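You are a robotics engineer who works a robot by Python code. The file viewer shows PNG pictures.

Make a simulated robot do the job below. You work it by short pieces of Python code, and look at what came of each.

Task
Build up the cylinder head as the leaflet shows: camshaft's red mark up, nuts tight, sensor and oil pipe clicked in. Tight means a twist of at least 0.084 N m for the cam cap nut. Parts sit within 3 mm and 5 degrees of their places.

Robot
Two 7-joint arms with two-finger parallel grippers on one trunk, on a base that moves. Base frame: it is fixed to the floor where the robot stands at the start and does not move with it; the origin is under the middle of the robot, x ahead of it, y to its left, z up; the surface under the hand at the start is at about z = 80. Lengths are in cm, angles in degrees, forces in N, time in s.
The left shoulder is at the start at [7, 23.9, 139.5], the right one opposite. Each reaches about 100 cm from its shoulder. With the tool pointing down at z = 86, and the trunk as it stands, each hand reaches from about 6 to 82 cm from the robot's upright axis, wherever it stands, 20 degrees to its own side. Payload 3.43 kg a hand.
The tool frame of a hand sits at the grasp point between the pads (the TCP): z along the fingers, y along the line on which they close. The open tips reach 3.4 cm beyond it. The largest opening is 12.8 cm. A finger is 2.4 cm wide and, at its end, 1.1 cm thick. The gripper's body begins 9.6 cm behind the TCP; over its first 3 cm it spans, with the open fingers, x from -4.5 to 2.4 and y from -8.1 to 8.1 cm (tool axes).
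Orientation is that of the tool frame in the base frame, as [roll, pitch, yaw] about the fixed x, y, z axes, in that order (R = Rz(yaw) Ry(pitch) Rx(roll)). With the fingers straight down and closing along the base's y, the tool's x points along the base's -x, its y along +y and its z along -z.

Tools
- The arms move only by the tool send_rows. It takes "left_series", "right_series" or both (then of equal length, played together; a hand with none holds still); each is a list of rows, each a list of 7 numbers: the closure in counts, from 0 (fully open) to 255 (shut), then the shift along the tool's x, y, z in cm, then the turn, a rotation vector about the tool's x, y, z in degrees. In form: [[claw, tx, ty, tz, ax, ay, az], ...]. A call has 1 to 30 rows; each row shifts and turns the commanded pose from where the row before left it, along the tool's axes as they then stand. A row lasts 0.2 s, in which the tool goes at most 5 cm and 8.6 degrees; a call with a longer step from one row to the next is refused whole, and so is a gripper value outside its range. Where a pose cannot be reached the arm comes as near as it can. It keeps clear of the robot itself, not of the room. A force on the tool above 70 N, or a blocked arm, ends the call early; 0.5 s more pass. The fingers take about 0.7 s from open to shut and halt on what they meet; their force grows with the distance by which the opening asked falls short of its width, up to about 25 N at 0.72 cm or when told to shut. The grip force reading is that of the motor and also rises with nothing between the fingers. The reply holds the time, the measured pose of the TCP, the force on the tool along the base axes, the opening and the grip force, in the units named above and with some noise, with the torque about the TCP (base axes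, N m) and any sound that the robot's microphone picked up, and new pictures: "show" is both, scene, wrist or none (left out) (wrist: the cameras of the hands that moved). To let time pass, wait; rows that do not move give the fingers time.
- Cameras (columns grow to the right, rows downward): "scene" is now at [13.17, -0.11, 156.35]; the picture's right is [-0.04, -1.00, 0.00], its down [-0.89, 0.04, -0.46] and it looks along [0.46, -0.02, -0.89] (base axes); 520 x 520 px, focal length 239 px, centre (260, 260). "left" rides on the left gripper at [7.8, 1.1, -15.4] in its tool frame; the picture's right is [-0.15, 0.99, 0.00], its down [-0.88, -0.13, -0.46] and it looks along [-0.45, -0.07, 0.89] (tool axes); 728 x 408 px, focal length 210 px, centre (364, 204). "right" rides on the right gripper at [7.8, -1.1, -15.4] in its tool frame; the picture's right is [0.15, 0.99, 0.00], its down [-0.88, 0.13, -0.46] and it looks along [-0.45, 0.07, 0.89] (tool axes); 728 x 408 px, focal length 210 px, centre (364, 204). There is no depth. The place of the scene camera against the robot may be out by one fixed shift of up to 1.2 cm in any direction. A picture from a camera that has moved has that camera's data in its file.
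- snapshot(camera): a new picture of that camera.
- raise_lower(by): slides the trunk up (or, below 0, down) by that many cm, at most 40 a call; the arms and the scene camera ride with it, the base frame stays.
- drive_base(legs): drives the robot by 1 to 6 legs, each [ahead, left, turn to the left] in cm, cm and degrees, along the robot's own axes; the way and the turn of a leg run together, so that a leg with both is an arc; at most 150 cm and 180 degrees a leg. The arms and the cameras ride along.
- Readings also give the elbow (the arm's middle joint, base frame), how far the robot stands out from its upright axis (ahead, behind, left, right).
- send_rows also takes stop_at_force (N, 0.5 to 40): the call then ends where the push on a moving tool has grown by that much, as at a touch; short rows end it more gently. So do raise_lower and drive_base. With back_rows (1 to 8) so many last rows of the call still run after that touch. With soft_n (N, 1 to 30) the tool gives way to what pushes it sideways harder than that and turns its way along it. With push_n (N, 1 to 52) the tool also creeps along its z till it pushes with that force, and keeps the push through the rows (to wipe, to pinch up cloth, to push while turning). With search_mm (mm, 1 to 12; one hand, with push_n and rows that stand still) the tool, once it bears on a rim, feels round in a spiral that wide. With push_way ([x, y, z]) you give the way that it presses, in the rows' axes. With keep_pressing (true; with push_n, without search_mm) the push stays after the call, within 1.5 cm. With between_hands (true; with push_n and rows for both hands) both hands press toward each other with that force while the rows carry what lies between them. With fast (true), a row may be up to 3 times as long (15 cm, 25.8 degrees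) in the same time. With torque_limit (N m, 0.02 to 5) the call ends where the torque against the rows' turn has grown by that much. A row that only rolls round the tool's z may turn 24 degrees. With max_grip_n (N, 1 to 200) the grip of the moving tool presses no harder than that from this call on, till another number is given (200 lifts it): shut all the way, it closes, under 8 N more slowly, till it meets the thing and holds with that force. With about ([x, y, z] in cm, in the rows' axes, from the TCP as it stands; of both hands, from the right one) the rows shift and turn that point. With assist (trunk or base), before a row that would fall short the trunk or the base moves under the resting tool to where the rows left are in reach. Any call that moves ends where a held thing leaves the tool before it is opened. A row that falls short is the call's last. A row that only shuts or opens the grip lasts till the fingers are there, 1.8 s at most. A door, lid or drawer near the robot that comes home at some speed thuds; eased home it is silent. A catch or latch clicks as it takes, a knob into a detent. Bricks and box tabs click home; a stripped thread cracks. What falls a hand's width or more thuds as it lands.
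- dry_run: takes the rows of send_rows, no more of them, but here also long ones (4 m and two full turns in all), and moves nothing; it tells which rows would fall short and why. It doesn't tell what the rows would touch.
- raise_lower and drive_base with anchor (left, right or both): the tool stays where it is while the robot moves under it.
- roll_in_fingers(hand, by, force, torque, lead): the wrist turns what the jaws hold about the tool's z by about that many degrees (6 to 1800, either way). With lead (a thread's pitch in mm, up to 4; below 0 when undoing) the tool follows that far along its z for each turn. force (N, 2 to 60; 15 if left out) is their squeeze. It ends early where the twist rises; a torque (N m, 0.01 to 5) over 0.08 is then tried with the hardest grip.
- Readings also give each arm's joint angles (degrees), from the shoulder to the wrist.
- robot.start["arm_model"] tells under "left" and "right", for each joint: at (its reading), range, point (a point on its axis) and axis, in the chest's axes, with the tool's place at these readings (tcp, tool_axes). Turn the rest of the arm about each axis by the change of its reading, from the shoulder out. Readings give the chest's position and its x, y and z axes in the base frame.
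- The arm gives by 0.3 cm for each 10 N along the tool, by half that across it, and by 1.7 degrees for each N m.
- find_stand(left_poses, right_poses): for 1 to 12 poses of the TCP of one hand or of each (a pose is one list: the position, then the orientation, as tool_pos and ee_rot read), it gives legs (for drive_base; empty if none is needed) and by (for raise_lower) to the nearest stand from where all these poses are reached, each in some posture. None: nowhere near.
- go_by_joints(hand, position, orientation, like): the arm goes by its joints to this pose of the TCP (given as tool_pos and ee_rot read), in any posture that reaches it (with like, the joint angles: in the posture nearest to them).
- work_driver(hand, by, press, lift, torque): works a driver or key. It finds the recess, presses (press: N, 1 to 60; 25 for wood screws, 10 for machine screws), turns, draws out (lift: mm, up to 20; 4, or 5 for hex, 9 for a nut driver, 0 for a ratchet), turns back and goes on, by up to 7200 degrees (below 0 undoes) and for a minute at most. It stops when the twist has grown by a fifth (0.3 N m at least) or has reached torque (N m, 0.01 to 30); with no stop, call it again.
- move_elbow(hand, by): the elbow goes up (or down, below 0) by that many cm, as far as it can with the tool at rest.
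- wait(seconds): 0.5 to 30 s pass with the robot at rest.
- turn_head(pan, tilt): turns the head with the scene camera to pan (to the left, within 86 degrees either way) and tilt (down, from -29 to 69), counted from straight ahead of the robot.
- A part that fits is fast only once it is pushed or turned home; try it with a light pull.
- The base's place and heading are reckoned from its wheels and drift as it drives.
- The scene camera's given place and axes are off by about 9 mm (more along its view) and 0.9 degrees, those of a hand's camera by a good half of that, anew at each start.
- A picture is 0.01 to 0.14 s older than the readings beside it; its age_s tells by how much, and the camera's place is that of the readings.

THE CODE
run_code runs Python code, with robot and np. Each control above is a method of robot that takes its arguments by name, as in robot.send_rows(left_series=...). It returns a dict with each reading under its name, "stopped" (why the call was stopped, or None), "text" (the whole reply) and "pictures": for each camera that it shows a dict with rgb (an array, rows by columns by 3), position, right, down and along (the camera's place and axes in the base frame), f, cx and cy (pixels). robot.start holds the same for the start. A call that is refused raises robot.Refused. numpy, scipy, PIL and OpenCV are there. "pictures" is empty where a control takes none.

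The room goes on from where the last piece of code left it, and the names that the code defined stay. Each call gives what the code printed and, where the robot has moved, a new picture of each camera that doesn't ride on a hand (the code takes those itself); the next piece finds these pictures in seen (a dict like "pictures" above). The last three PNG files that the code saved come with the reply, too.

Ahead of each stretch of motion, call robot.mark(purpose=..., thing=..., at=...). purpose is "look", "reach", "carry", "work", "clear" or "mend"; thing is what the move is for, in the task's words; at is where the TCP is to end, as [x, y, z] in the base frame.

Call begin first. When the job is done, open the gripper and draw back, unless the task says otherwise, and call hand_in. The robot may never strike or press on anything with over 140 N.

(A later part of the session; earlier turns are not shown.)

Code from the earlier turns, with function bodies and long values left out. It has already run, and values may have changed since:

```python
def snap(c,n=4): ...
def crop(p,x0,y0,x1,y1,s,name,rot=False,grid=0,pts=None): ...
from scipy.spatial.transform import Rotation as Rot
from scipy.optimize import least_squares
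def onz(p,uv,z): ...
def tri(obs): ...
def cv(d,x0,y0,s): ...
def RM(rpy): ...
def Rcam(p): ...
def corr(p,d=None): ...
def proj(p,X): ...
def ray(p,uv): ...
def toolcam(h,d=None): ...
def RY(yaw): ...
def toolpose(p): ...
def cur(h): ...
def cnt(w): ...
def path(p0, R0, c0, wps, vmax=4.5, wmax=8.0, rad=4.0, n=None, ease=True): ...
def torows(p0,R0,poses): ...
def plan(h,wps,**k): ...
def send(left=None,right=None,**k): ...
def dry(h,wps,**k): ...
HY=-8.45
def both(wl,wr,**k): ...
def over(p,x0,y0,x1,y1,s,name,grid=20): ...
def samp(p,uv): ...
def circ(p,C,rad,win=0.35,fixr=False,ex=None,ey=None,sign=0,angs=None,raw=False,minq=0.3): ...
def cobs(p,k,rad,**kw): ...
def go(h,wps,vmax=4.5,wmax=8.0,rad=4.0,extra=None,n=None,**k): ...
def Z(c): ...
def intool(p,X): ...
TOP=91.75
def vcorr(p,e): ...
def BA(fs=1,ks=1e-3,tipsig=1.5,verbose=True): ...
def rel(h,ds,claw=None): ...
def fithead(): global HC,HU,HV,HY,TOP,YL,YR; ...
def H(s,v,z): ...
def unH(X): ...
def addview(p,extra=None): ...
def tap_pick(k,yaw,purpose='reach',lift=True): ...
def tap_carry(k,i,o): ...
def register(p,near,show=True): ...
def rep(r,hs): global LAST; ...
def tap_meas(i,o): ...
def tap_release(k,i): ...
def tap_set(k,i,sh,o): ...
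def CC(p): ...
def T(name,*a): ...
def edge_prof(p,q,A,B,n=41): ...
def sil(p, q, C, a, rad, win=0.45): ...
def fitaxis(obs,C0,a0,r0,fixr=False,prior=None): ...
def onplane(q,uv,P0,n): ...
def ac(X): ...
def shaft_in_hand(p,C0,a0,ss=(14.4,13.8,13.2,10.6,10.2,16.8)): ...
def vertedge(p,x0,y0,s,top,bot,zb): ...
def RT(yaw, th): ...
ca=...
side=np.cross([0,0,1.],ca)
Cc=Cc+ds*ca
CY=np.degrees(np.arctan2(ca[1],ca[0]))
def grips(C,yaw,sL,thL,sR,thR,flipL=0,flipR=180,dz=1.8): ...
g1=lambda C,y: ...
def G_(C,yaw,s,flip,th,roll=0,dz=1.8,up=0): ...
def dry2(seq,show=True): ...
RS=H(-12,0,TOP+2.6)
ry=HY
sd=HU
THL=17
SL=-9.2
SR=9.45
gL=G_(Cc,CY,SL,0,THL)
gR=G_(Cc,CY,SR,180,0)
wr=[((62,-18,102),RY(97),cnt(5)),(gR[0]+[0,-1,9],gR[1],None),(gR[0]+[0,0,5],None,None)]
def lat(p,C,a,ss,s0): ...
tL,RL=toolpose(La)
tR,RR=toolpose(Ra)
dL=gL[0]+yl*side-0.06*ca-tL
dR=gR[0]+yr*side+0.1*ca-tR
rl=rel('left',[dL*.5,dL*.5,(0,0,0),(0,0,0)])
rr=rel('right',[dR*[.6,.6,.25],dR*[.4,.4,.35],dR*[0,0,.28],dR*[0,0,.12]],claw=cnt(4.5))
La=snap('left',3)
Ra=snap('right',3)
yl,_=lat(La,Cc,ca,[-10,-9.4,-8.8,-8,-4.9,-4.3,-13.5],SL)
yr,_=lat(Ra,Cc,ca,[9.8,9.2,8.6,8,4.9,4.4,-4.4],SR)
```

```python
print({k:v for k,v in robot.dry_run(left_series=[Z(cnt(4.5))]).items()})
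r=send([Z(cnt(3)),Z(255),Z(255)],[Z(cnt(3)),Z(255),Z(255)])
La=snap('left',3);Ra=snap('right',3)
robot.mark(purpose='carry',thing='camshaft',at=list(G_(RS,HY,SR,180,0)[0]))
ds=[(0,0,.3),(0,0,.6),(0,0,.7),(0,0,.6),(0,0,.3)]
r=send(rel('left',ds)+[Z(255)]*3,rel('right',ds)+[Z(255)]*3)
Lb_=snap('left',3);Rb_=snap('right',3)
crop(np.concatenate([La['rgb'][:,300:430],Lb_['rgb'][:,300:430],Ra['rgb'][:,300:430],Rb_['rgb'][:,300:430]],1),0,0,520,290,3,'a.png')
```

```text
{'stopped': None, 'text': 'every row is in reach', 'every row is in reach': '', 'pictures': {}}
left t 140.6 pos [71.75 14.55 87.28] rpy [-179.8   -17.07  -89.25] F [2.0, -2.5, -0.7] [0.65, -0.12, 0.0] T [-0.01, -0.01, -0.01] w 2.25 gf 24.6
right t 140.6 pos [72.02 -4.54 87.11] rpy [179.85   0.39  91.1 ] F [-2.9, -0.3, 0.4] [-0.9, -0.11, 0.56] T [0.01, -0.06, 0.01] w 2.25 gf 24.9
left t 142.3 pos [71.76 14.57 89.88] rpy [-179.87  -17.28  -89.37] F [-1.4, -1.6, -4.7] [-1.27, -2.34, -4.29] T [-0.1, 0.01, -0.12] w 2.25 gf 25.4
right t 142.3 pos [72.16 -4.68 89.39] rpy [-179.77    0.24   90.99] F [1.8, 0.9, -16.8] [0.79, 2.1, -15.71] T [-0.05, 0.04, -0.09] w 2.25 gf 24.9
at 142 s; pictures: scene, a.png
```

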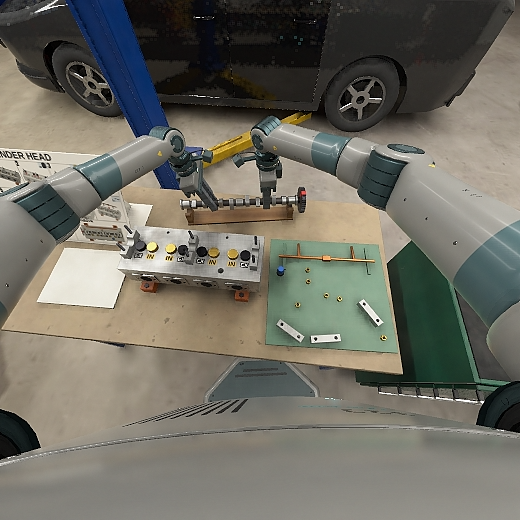

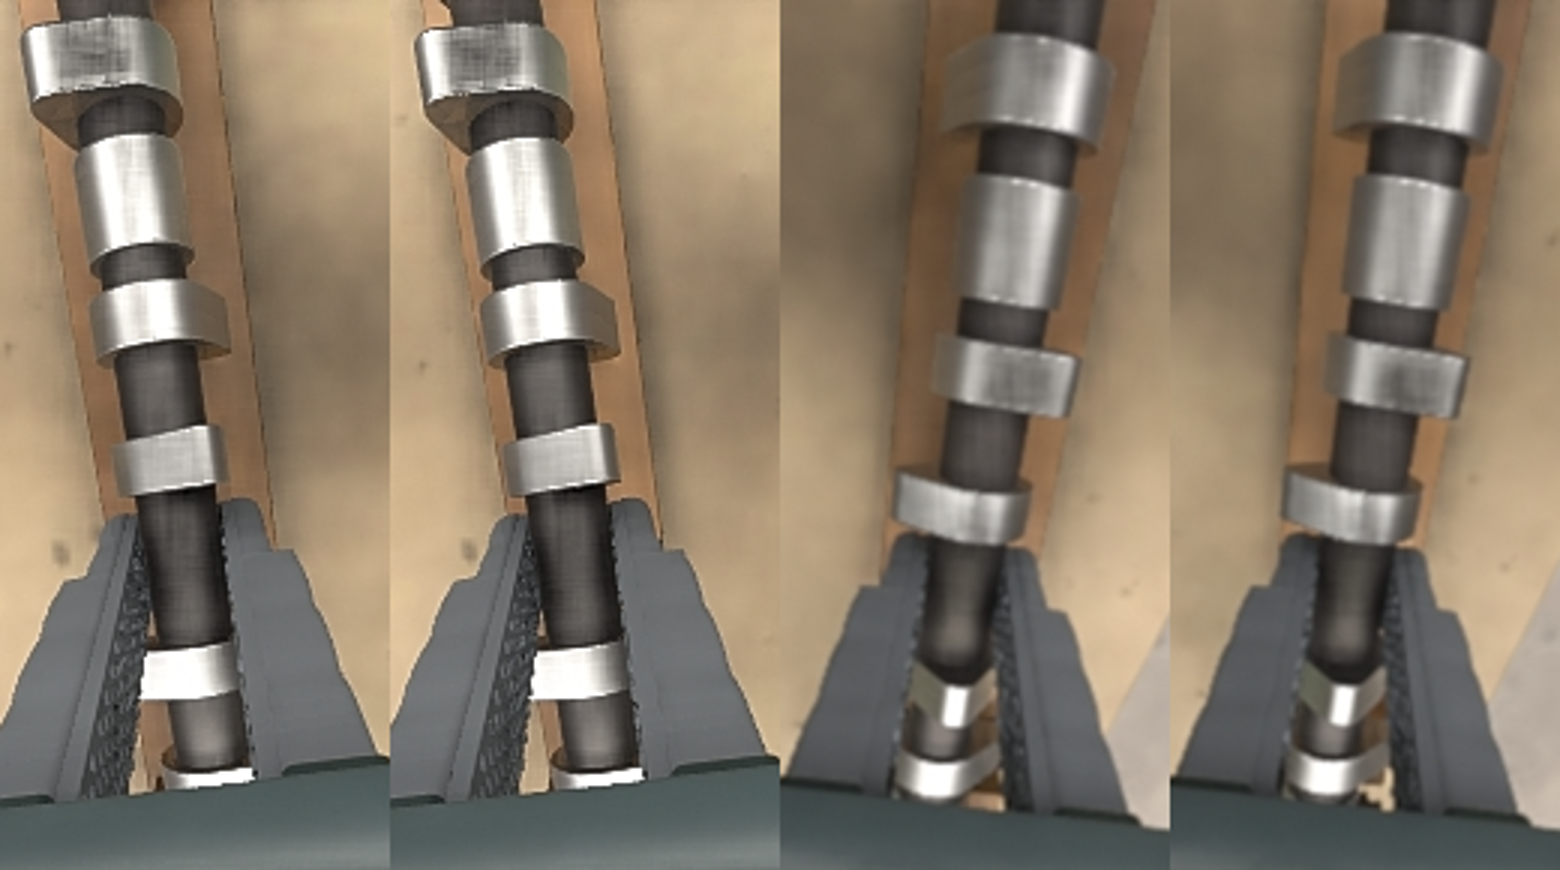

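```python
def RZ(a): return Rot.from_euler('z',a,degrees=True).as_matrix()
def rigid(C0,y0,wps,vmax=2.6,wmax=4.5,rad=5,addR=None):
    C0=np.array(C0,float); ps=path(C0,np.eye(3),255,[(w[0],RZ(w[1]-y0) if np.isscalar(w[1]) else w[1],None) for w in wps],vmax=vmax,wmax=wmax,rad=rad); out=[]
    for h in ('left','right'):
        t,R=cur(h); poses=[(C+Q@(t-C0),Q@R,255) for C,Q,c in ps]
        if h=='right' and addR is not None: poses=[(p+np.array(addR)*(i+1)/len(ps),Q,c) for i,(p,Q,c) in enumerate(poses)]
        out.append(torows(t,R,poses))
    return out
GL=(SL,1.81); GR=(SR,1.47)
def shaftpose():
    (tl,Rl),(tr,Rr)=cur('left'),cur('right'); a=tl+Rl[:,2]*GL[1]; b=tr+Rr[:,2]*GR[1]
    d=(b-a)*np.sign(GR[0]-GL[0]); L=np.linalg.norm(d); d/=L
    C=(a-GL[0]*d+b-GR[0]*d)/2; y=np.degrees(np.arctan2(d[1],d[0])); print('shaft',C,'yaw %.2f slope %.2f span %.2f'%(y,np.degrees(np.arcsin(d[2])),L)); return C,y
C0,y0=shaftpose()
rl,rr=rigid(C0,y0,[((C0[0],C0[1],96),y0),((68,5,103),y0+10),((60,5.5,103),y0+38)])
print(len(rl),robot.dry_run(left_series=rl,right_series=rr)['text'])
r=send(rl+[Z(255)]*2,rr+[Z(255)]*2); C0,y0=shaftpose()
Lb_=snap('left',3);Rb_=snap('right',3)
crop(np.concatenate([La['rgb'][:,300:430],Lb_['rgb'][:,300:430],Ra['rgb'][:,300:430],Rb_['rgb'][:,300:430]],1),0,0,520,290,3,'a.png')
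```

```text
shaft [71.96  4.8  88.04] yaw -88.85 slope -0.71 span 18.72
14 every row is in reach
left t 145.8 pos [ 53.69  12.81 104.78] rpy [-179.31  -16.86  -51.2 ] F [1.0, 2.0, -5.8] [0.11, 1.64, -5.82] T [0.1, 0.08, 0.16] w 2.25 gf 25.2
right t 145.8 pos [ 65.86  -1.74 104.39] rpy [-179.82   -0.19  129.15] F [-1.3, -2.3, -15.6] [-0.94, -1.4, -14.68] T [0.0, 0.03, 0.23] w 2.24 gf 25.0
shaft [ 59.86   5.43 102.99] yaw -50.12 slope -0.40 span 18.43
at 146 s; pictures: scene, a.png
```

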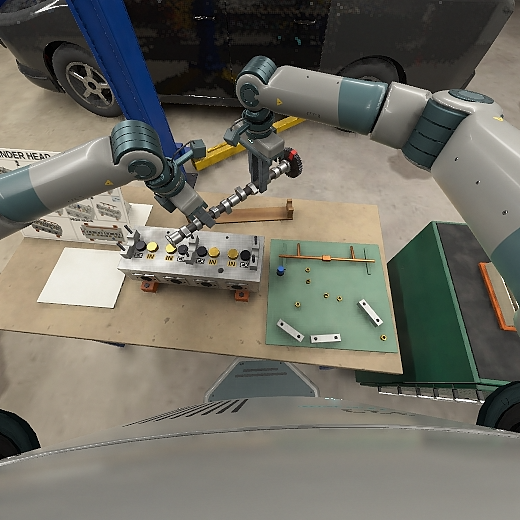

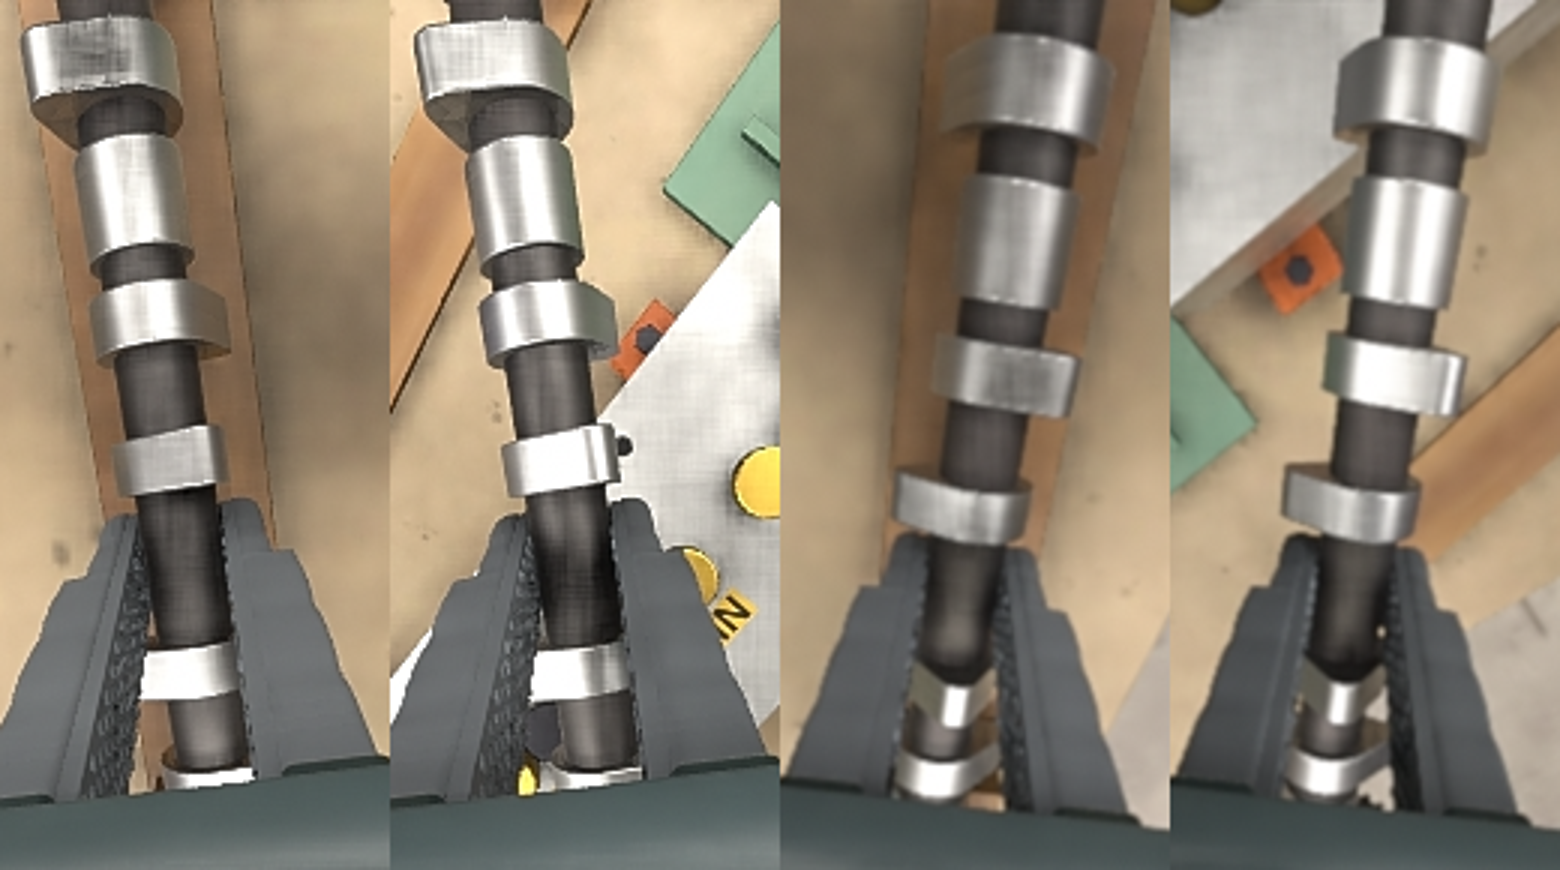

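```python
rl,rr=rigid(C0,y0,[(RS+[1.5,0,8.2],HY-4),(RS+[0,0,4],HY),(RS+[0,0,1],HY)],vmax=2.4)
print(len(rl),robot.dry_run(left_series=rl,right_series=rr)['text'])
r=send(rl+[Z(255)]*2,rr+[Z(255)]*2); C0,y0=shaftpose(); print(unH(C0))
Lb_=snap('left',3);Rb_=snap('right',3)
crop(Lb_,200,0,530,290,3.5,'a.png'); crop(Rb_,200,0,530,290,3.5,'b.png')
```

```text
13 every row is in reach
left t 149.1 pos [39.3   8.15 97.53] rpy [-179.62  -16.36   -9.48] F [-2.1, 3.0, -4.7] [-2.48, 2.59, -5.0] T [-0.04, 0.08, 0.13] w 2.25 gf 24.9
right t 149.1 pos [58.22  5.19 97.14] rpy [-179.65    0.05  170.82] F [2.1, -2.5, -16.0] [2.93, -2.8, -15.75] T [0.03, -0.08, 0.31] w 2.24 gf 24.9
shaft [48.89  6.65 95.73] yaw -8.96 slope -0.39 span 18.64
[-11.9    0.14  95.73]
at 149 s; pictures: scene, a.png, b.png
```

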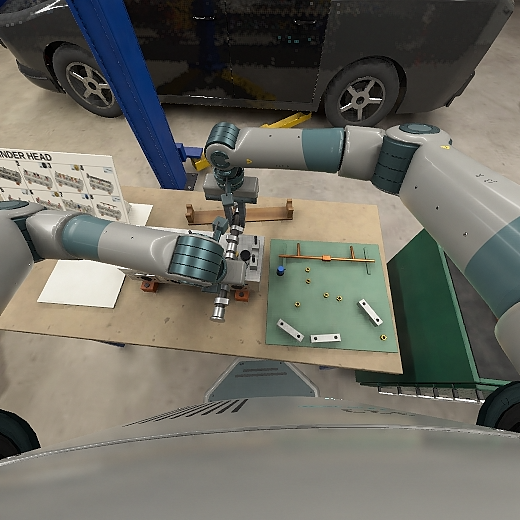

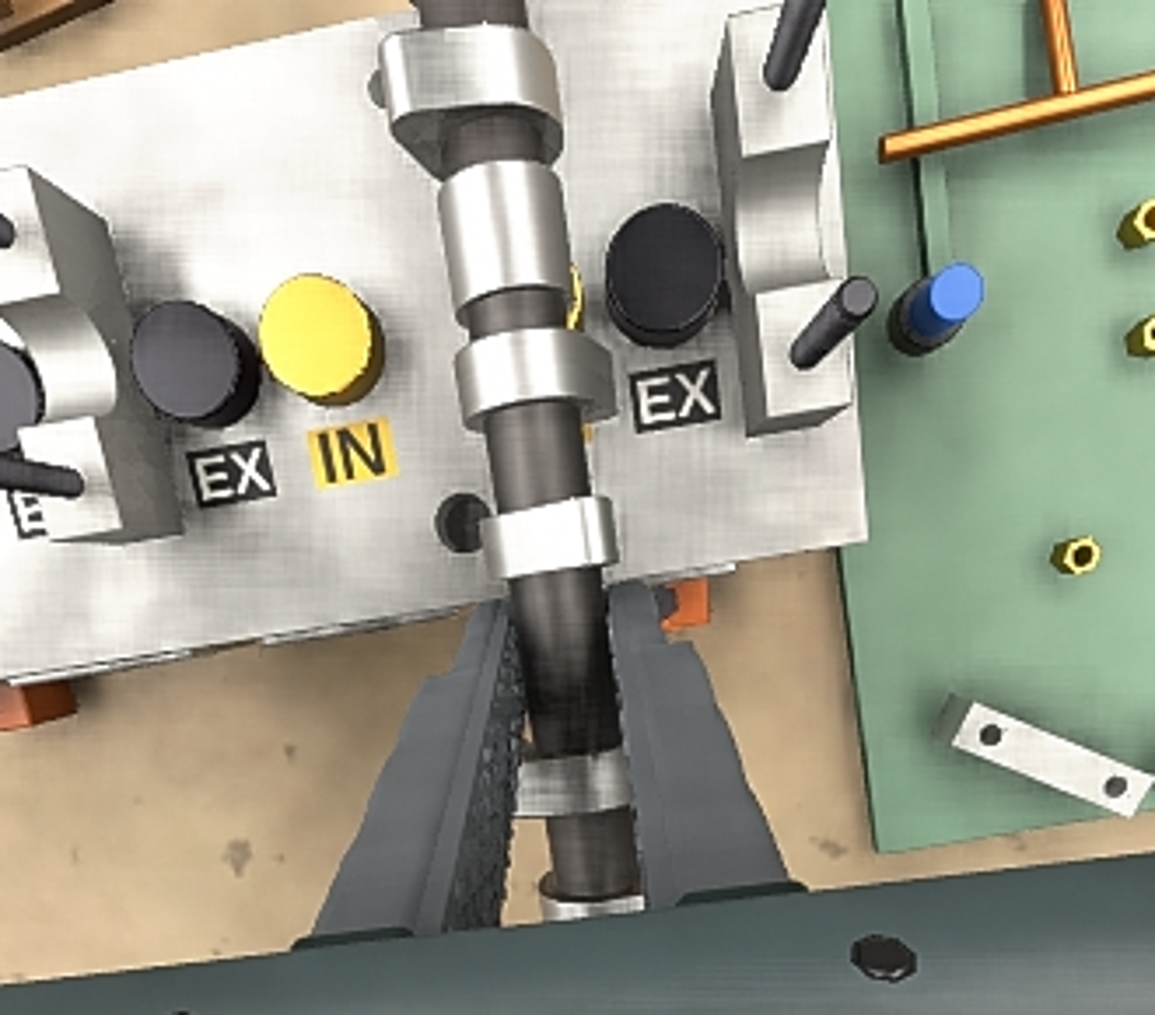

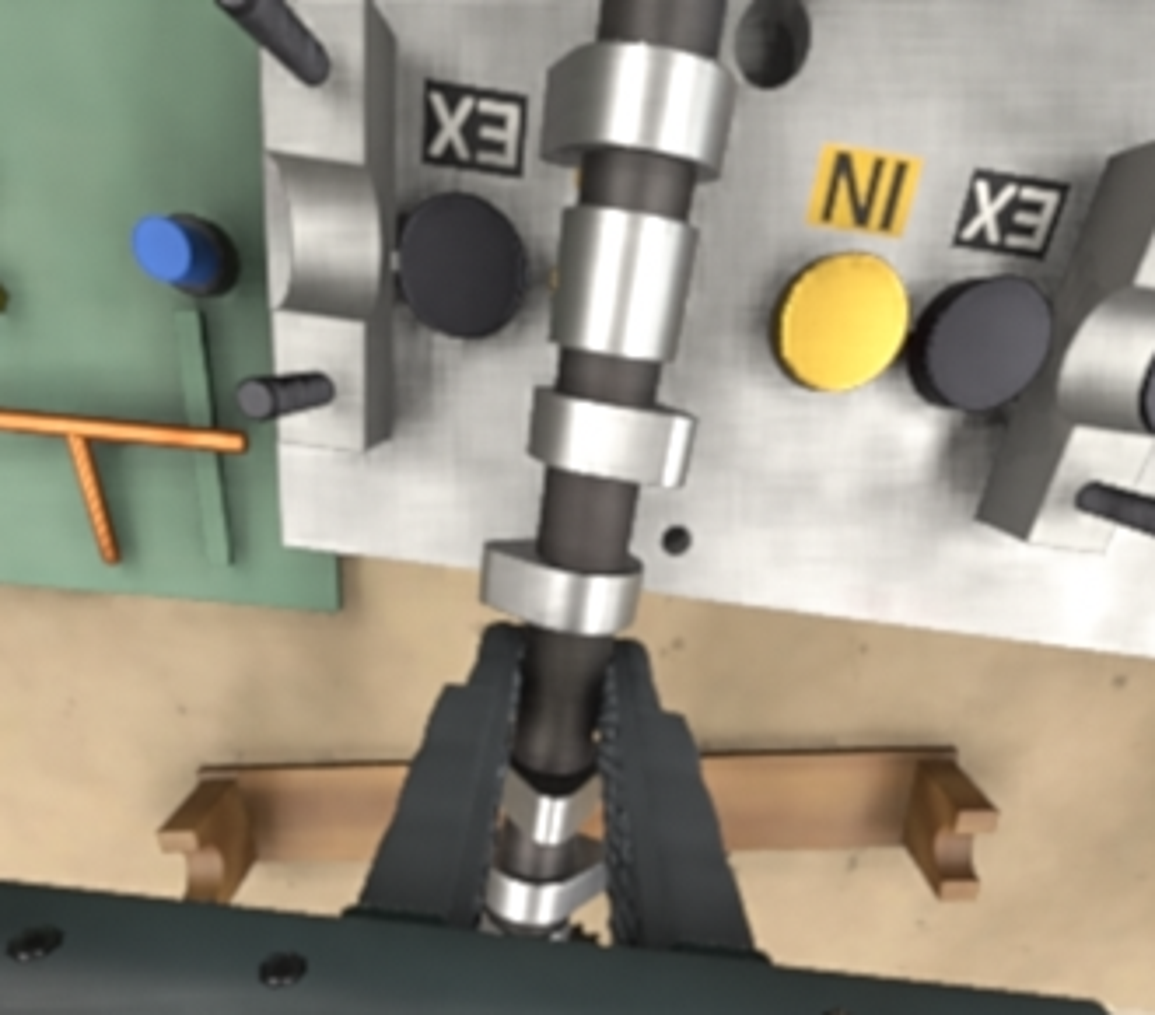

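```python
r=send(rel('left',[(0,0,-.4),(0,0,-.4),(0,0,-.3),(0,0,-.15)])+[Z(255)]*3,rel('right',[(0,0,-.35),(0,0,-.35),(0,0,-.25),(0,0,-.1)])+[Z(255)]*3); C0,y0=shaftpose(); print(unH(C0))
```

```text
left t 150.6 pos [39.19  8.07 96.57] rpy [-179.65  -17.09   -9.49] F [-1.7, 2.1, 2.8] [-1.66, 2.36, 2.21] T [0.02, -0.17, 0.15] w 2.25 gf 25.0
right t 150.6 pos [58.09  5.09 96.18] rpy [-179.77    0.38  170.69] F [2.6, -3.3, -10.3] [3.86, -2.71, -11.14] T [-0.05, -0.22, 0.26] w 2.24 gf 25.2
shaft [48.79  6.56 94.78] yaw -9.02 slope -0.42 span 18.61
[-12.01   0.05  94.78]
at 151 s; pictures: scene
```

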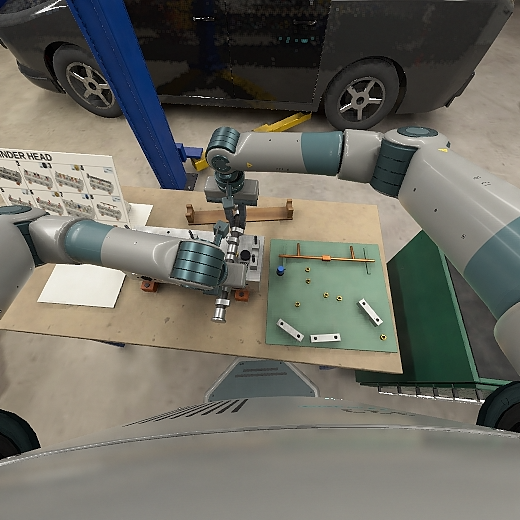

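```python
ROLL=-20; SGR=22.3; C0[2]=94.64
gG=G_(C0,y0,SGR,0,0,ROLL); hov=gG[0]-gG[1][:,2]*6.5
p0,R0_=cur('left')
Rm=lambda th,ro:G_(C0,y0,0,0,th,ro)[1]
rows=[Z(cnt(4))]+torows(p0,R0_,path(p0,R0_,cnt(4),[(p0+[-.5,.5,8],None,cnt(5)),((42.5,22,104.5),Rm(9,-5),None),((55,26.5,105),Rm(0,-14),cnt(8)),((71.5,20,105),gG[1],cnt(10.4)),(hov+[.6,1.5,2.5],None,None),(hov,None,None)],vmax=4,rad=4))
print(len(rows),robot.dry_run(left_series=rows)['text'],hov)
robot.mark(purpose='reach',thing='camshaft',at=list(gG[0]))
r=send(left=rows); print(r['right_ft_force'],r['right_wrist_torque'],cur('right')[0])
Lh=snap('left',6); crop(Lh,220,40,520,290,4.5,'a.png',grid=20)
```

```text
20 every row is in reach [ 71.26   5.87 102.44]
left t 156.9 pos [ 71.47   5.56 101.74] rpy [160.1    0.5   -9.42] F [0.1, 0.5, -0.1]  T [-0.03, 0.01, -0.02] w 10.35 gf 0.1
[0.6, -0.7, -10.1] [0.02, -0.07, -0.02] [58.02  5.08 96.22]
at 157 s; pictures: scene, a.png
```

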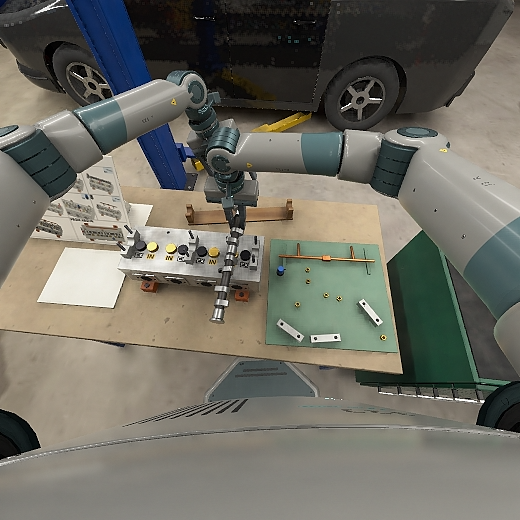

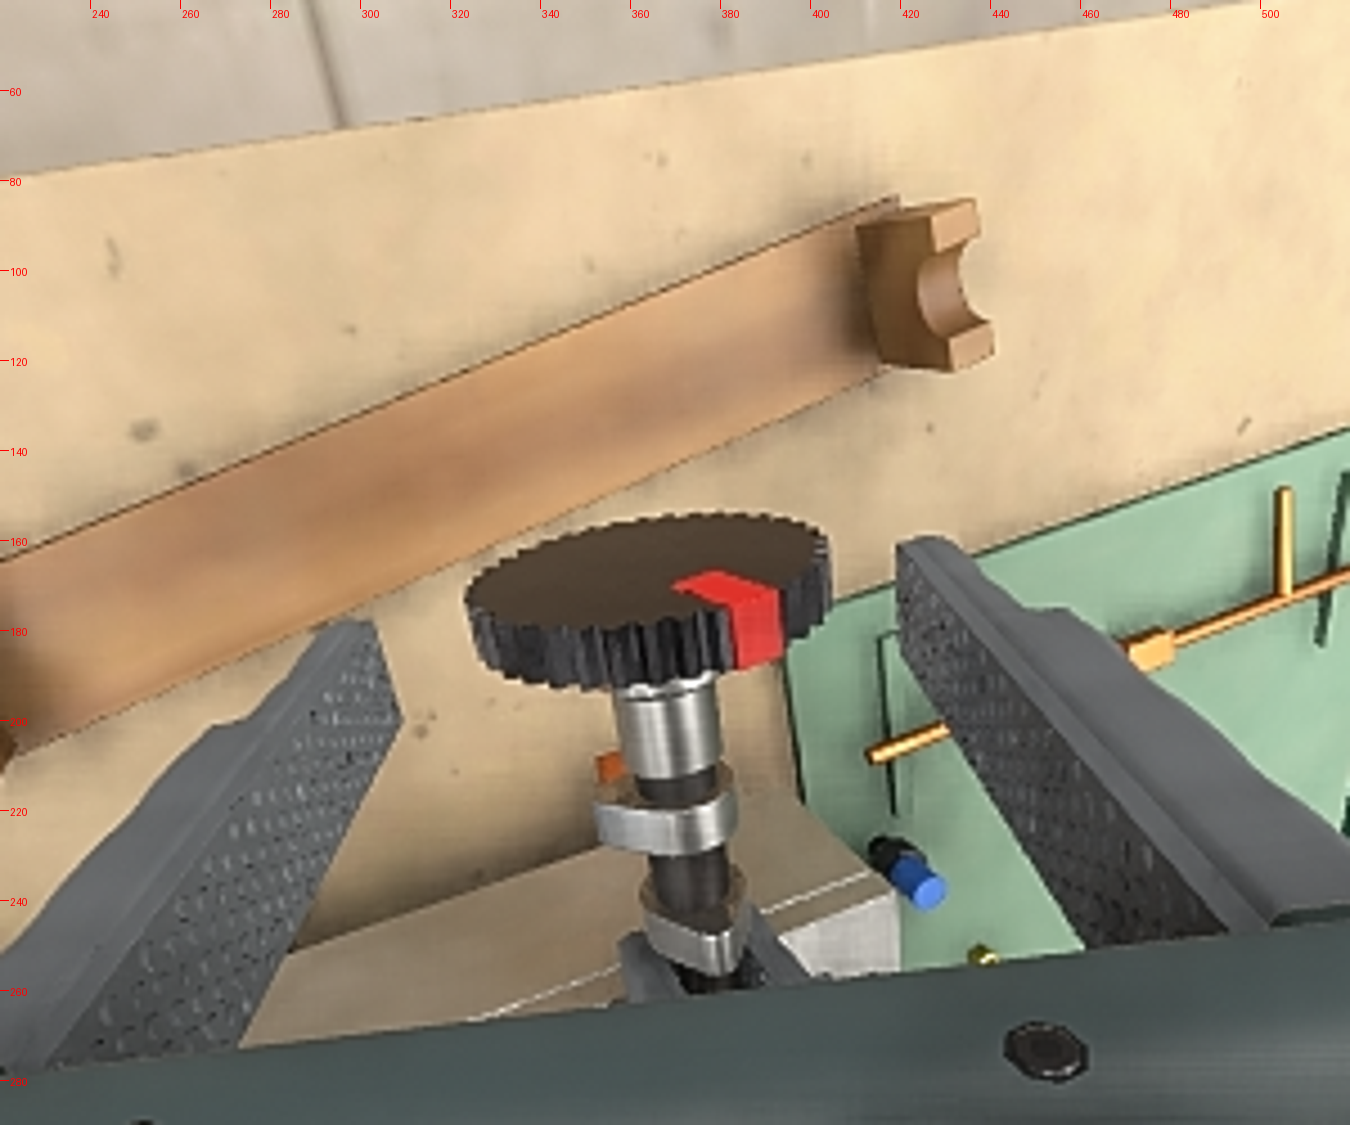

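```python
def gearfit(p,C,a,pts,mark,free_z=False):
    q=corr(p); sd=np.cross([0,0,1.],a); sd/=np.linalg.norm(sd); up=np.cross(a,sd)
    def f(x):
        G=C+x[0]*a+x[1]*sd+x[3]*up; return np.r_[[np.linalg.norm(onplane(q,uv,G,a)-G)-x[2] for uv in pts],x[3]*3]
    s=least_squares(f,[22.5,0,4.3,0]); x=s.x; G=C+x[0]*a+x[1]*sd+x[3]*up; print('gear',x,np.abs(s.fun).max())
    for uv in mark:
        d=onplane(q,uv,G+0.02*a,a)-G; print(' mark',d@sd,d@up,np.degrees(np.arctan2(d@sd,d@up)))
    return G
tR,RR=cur('right'); A_=tR+RR[:,2]*1.47; M_=np.array([C0[0],C0[1],94.64]); a=np.array([np.cos(np.radians(-9.3)),np.sin(np.radians(-9.3)),(A_[2]-0.1-94.64)/9.45]); a/=np.linalg.norm(a); print(a)
px=lambda L,x0,y0,s:[(x0+u/s,y0+v/s) for u,v in L]
Gc=gearfit(Lh,M_,a,px([(466,596),(490,567),(560,536),(650,516),(740,514),(800,527),(828,552),(815,575),(690,617),(600,625),(520,622),(478,610)],220,40,4.5),px([(753,601),(693,578)],220,40,4.5))
print(Gc,intool(Lh,Gc))
print(circ(Lh,Gc,4.3,ex=np.cross([0,0,1.],a),ey=np.array([0,0,1.]),win=.5))
```

```text
[ 0.99 -0.16  0.  ]
gear [22.65 -0.06  4.22  0.  ] 0.32282502848965144
 mark -0.8382896225968748 4.269335973796543 -11.108777031090378
 mark -0.4350318874194996 2.0008498708089797 -12.266538033272662
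[71.13  2.83 94.66] [0.18 0.17 7.59]
(array([71.15,  2.95, 94.91]), np.float64(4.399648975051353), 0.07866617131292974, 29)
at 157 s; pictures: none, as the robot has not moved
```

```python
ROLL=-13; yA=np.degrees(np.arctan2(a[1],a[0])); Rg=G_(C0,yA,0,0,0,ROLL)[1]
tg=Gc-0.35*a-Rg[:,2]*1.6+[0,0.05,0.1]
rows=plan('left',[(tg,Rg,cnt(10.2))],vmax=2.5); print(robot.dry_run(left_series=rows)['text'])
r=send(left=rows)
Lh=snap('left',6); crop(Lh,280,130,450,260,8,'a.png',grid=10)
```

```text
every row is in reach
left t 158.4 pos [70.78  3.32 96.47] rpy [166.92  -0.1   -9.09] F [-0.4, -0.1, 0.3]  T [0.03, -0.02, 0.0] w 10.18 gf 0.0
at 158 s; pictures: scene, a.png
```

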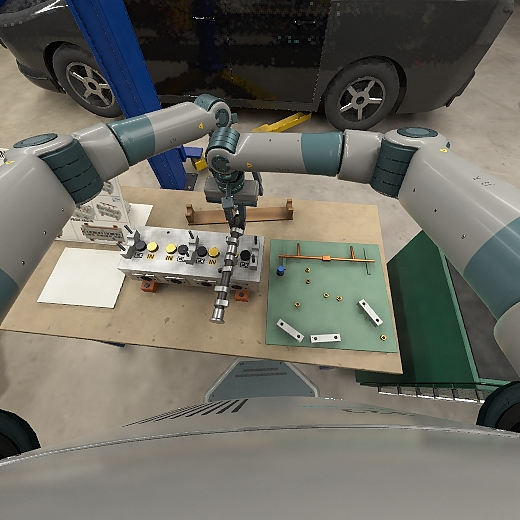

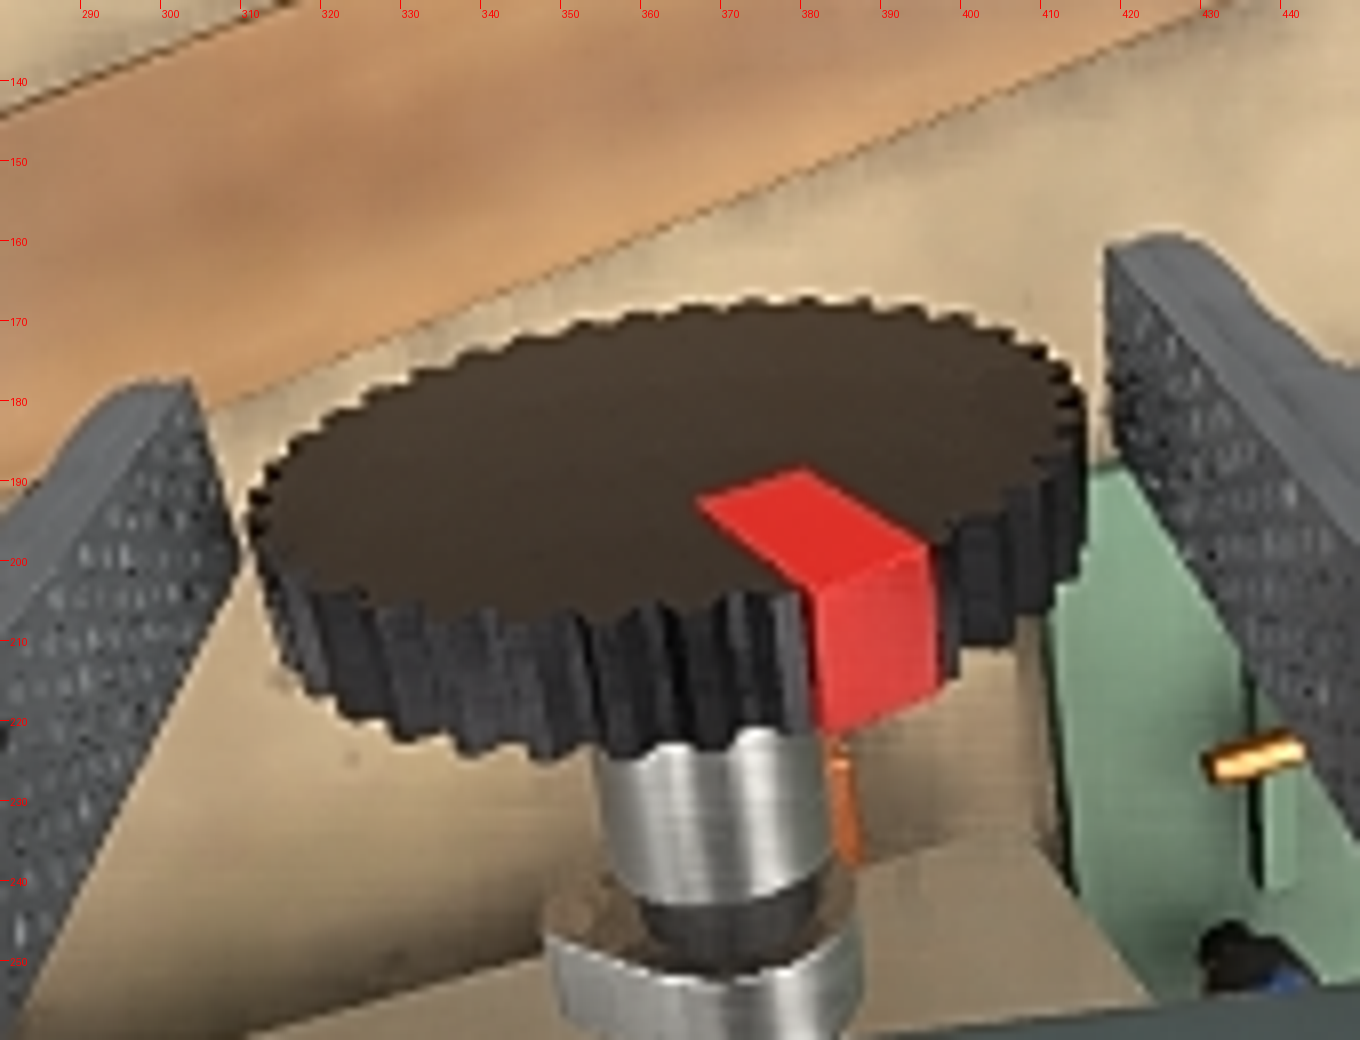

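```python
rim=px([(249,518),(270,466),(330,417),(420,373),(530,337),(640,312),(755,299),(863,299),(965,316),(1042,348),(1082,400),(1060,470),(1020,488),(965,518),(695,610),(612,622),(540,625),(470,619),(400,604),(340,588),(285,560)],280,130,8)
def markang(p,G,a,pts,off):
    q=corr(p); sd=np.cross([0,0,1.],a); sd/=np.linalg.norm(sd); up=np.cross(a,sd); P_=[onplane(q,uv,G+off*a,a)-G for uv in pts]; P_=np.array([[d@sd,d@up] for d in P_]); print(P_.ravel())
    i,o_=P_[:2].mean(0),P_[2:].mean(0); print('angle of outer end %.1f inner %.1f stripe %.1f'%(np.degrees(np.arctan2(*o_)),np.degrees(np.arctan2(*i)),np.degrees(np.arctan2(*(o_-i)))))
Gc=gearfit(Lh,M_,a,rim,[]); print(intool(Lh,Gc))
for off in (0,.1): markang(Lh,Gc,a,px([(694,499),(805,467),(813,592),(931,546)],280,130,8),off)
```

```text
gear [22.53 -0.17  4.24  0.  ] 0.18619670814688938
[0.29 0.11 1.88]
[ 0.14  1.93 -1.03  1.79 -0.31  4.31 -1.48  4.01]
angle of outer end -12.1 inner -13.6 stripe -11.0
[ 0.18  2.15 -0.98  2.01 -0.26  4.5  -1.42  4.2 ]
angle of outer end -10.9 inner -10.9 stripe -11.0
at 158 s; pictures: none, as the robot has not moved
```

```python
r=send(left=[[cnt(9.6),0,.1,0,0,0,0],Z(255),Z(255),Z(255)]); print(r['right_ft_force'],r['right_wrist_torque'])
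assert 8<r['left_grip_width']<9
Lh2=snap('left',6); crop(Lh2,280,130,450,260,8,'a.png',grid=10)
ap=(Gc-M_)/np.linalg.norm(Gc-M_); yA=np.degrees(np.arctan2(ap[1],ap[0])); print(yA)
gB=G_(M_,yA,-9.2,180,0,11,dz=1.9); p0,R0_=cur('right')
rows=[Z(cnt(4))]+torows(p0,R0_,path(p0,R0_,cnt(4),[(p0+[0,0,5.5],None,None),(gB[0]-gB[1][:,2]*5.3,gB[1],None),(gB[0]-gB[1][:,2]*.3,None,None)],vmax=3.2,rad=2.5))
print(len(rows),robot.dry_run(right_series=rows)['text'])
```

```text
left t 159.9 pos [70.81  3.13 96.42] rpy [166.88  -0.31  -9.13] F [0.2, 0.1, 0.2] [0.54, 0.42, -0.25] T [-0.05, -0.07, -0.08] w 8.83 gf 24.6
[-1.7, -0.8, -9.9] [0.03, -0.13, -0.09]
-9.724020739341883
12 every row is in reach
at 160 s; pictures: scene, a.png
```

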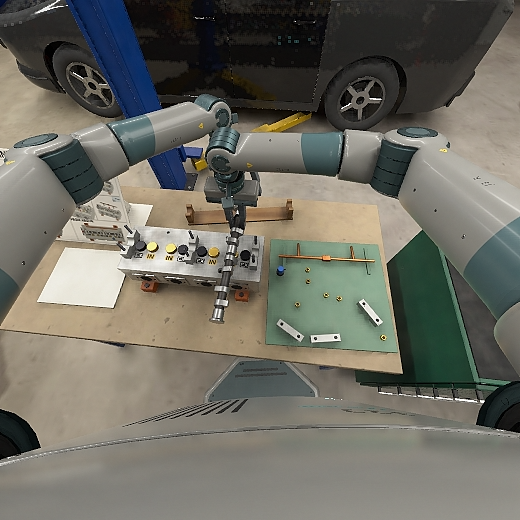

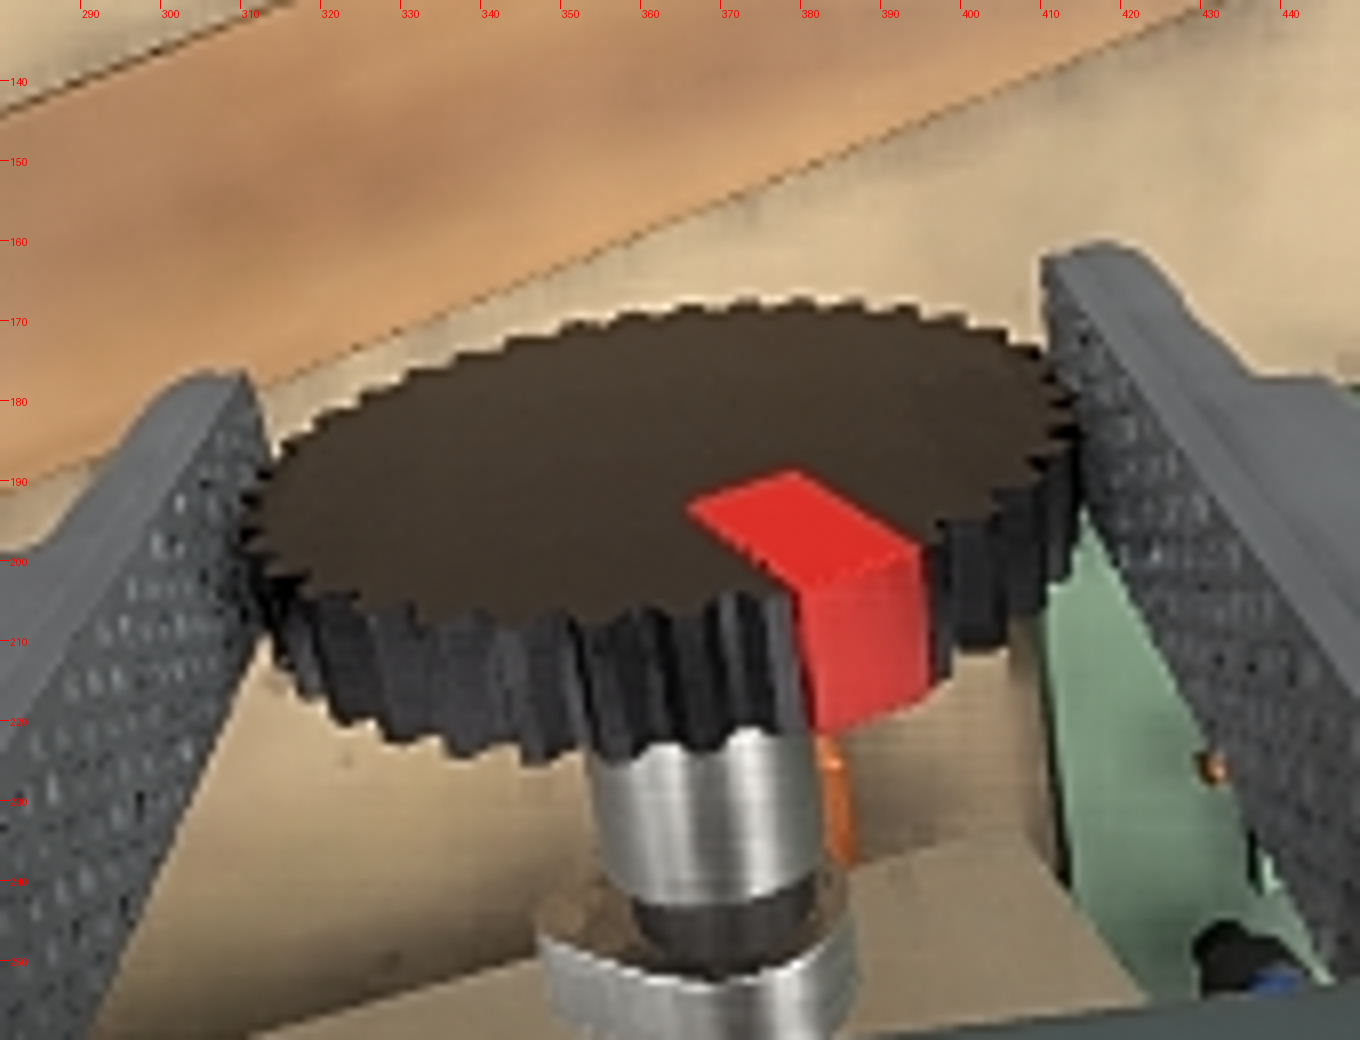

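```python
robot.mark(purpose='reach',thing='camshaft',at=list(gB[0]))
rows=[Z(cnt(4))]+torows(p0,R0_,path(p0,R0_,cnt(4),[(p0+[0,0,5.5],None,None),(gB[0]-gB[1][:,2]*5.3+[2,0,0],gB[1],None),(gB[0]-gB[1][:,2]*3.2,None,None)],vmax=3.2,rad=2.5))
r=send(right=rows); print(r['left_ft_force'],r['left_wrist_torque'],cur('left')[0])
Ra=snap('right',5); a2=np.array([ap[0],ap[1],0]); a2/=np.linalg.norm(a2)
yr,dyaw=lat(Ra,M_,a2,[-14.2,-13.6,-10.4,-9.8,-9.2,-8.6,-8,-4.6],-9.2)
crop(Ra,260,0,470,290,4,'b.png',grid=20,pts=[proj(corr(Ra),M_+(s+d)*a2+[0,0,1.55]) for s in (-15.6,-12,-6.4,-2.8) for d in (-.7,.7)])
```

```text
right t 163.5 pos [39.67  6.99 99.58] rpy [168.87   0.3  170.56] F [0.2, -0.5, 0.4]  T [-0.02, 0.01, 0.0] w 4.04 gf 0.1
[1.3, 0.3, 0.6] [0.02, -0.1, -0.02] [70.81  3.36 96.26]
[[-14.19 -13.59 -10.41  -9.78  -9.18  -8.58  -7.98  -4.56]
 [  0.28   0.28  -0.07   0.24   0.24   0.23   0.23   0.29]
 [  2.23   2.24   2.86   2.26   2.22   2.23   2.24   2.04]] yaw 0.10254955844200413
at 164 s; pictures: scene, b.png
```

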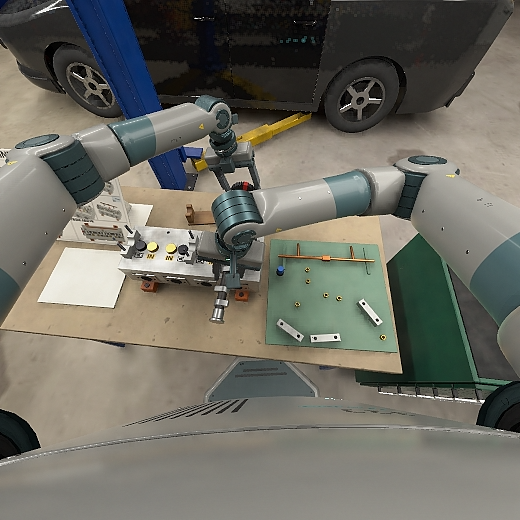

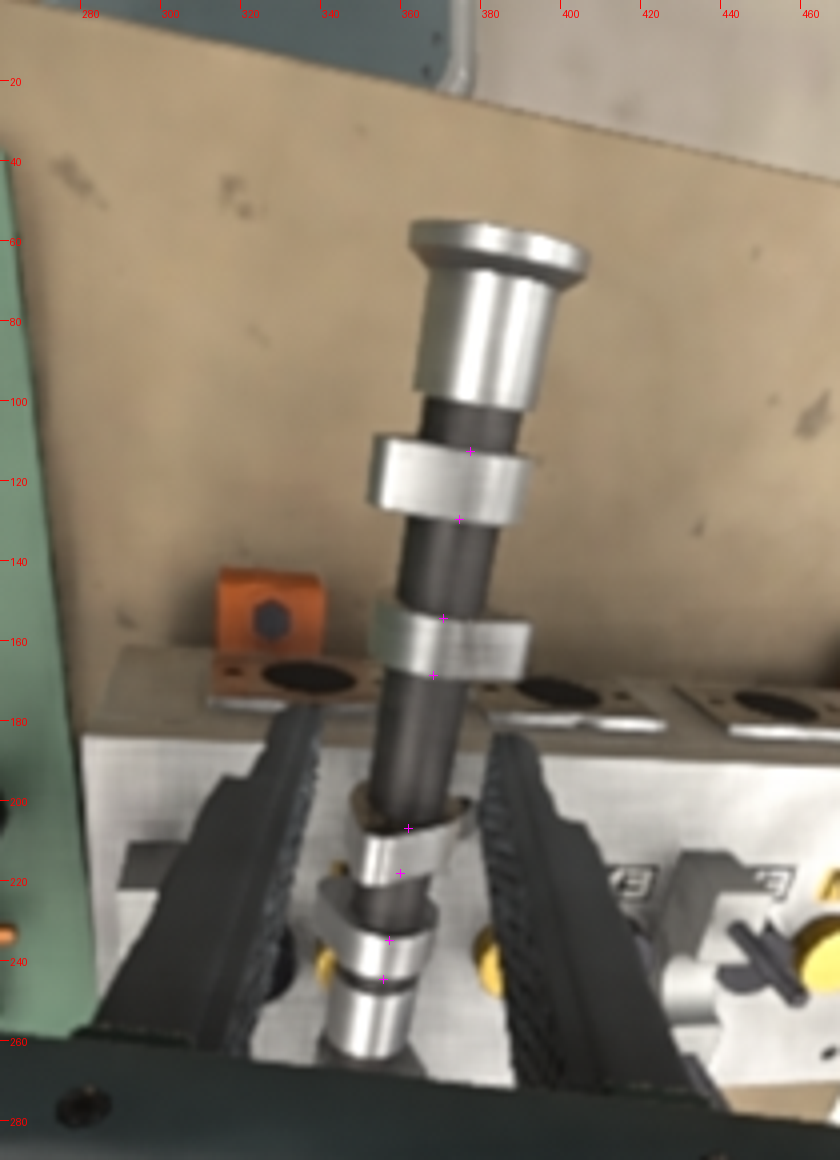

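```python
Lh3=snap('left',4); crop(np.concatenate([Lh2['rgb'][140:260,290:440],Lh3['rgb'][140:260,290:440]],1),0,0,300,120,5,'a.png')
sd2=np.cross([0,0,1.],a2); gB=G_(M_+.24*sd2,yA,-9.15,180,0,11,dz=1.9)
r=go('right',[(gB[0]+[0,0,.1],gB[1],None)],vmax=1.6,extra=[Z(cnt(4))]*2); print(r['left_ft_force'],r['left_mean force'],r['left_wrist_torque'])
Ra=snap('right',5); yr,dyaw=lat(Ra,M_,a2,[-14.2,-13.6,-9.8,-9.2,-8.6,-8],-9.2); print(intool(Ra,M_-9.2*a2+yr*sd2))
crop(Ra,260,0,470,290,4,'b.png',grid=20,pts=[proj(corr(Ra),M_+yr*sd2+(s+d)*a2+[0,0,1.55]) for s in (-15.6,-12,-6.4,-2.8) for d in (-.7,.7)])
```

```text
right t 164.6 pos [39.61  7.94 96.47] rpy [169.06  -0.31 170.51] F [0.9, -0.6, 0.7] [-0.36, 0.08, -0.58] T [-0.02, -0.01, -0.01] w 4.04 gf 0.0
[0.7, -0.3, 0.4] [0.53, -0.13, 0.58] [0.02, -0.07, 0.0]
[[-14.19 -13.59  -9.79  -9.19  -8.59  -7.99]
 [  0.15   0.15   0.11   0.1    0.09   0.09]
 [  2.25   2.25   2.23   2.23   2.18   2.18]] yaw -0.6034104655043387
[-0.09 -0.07  1.85]
at 165 s; pictures: scene, a.png, b.png
```

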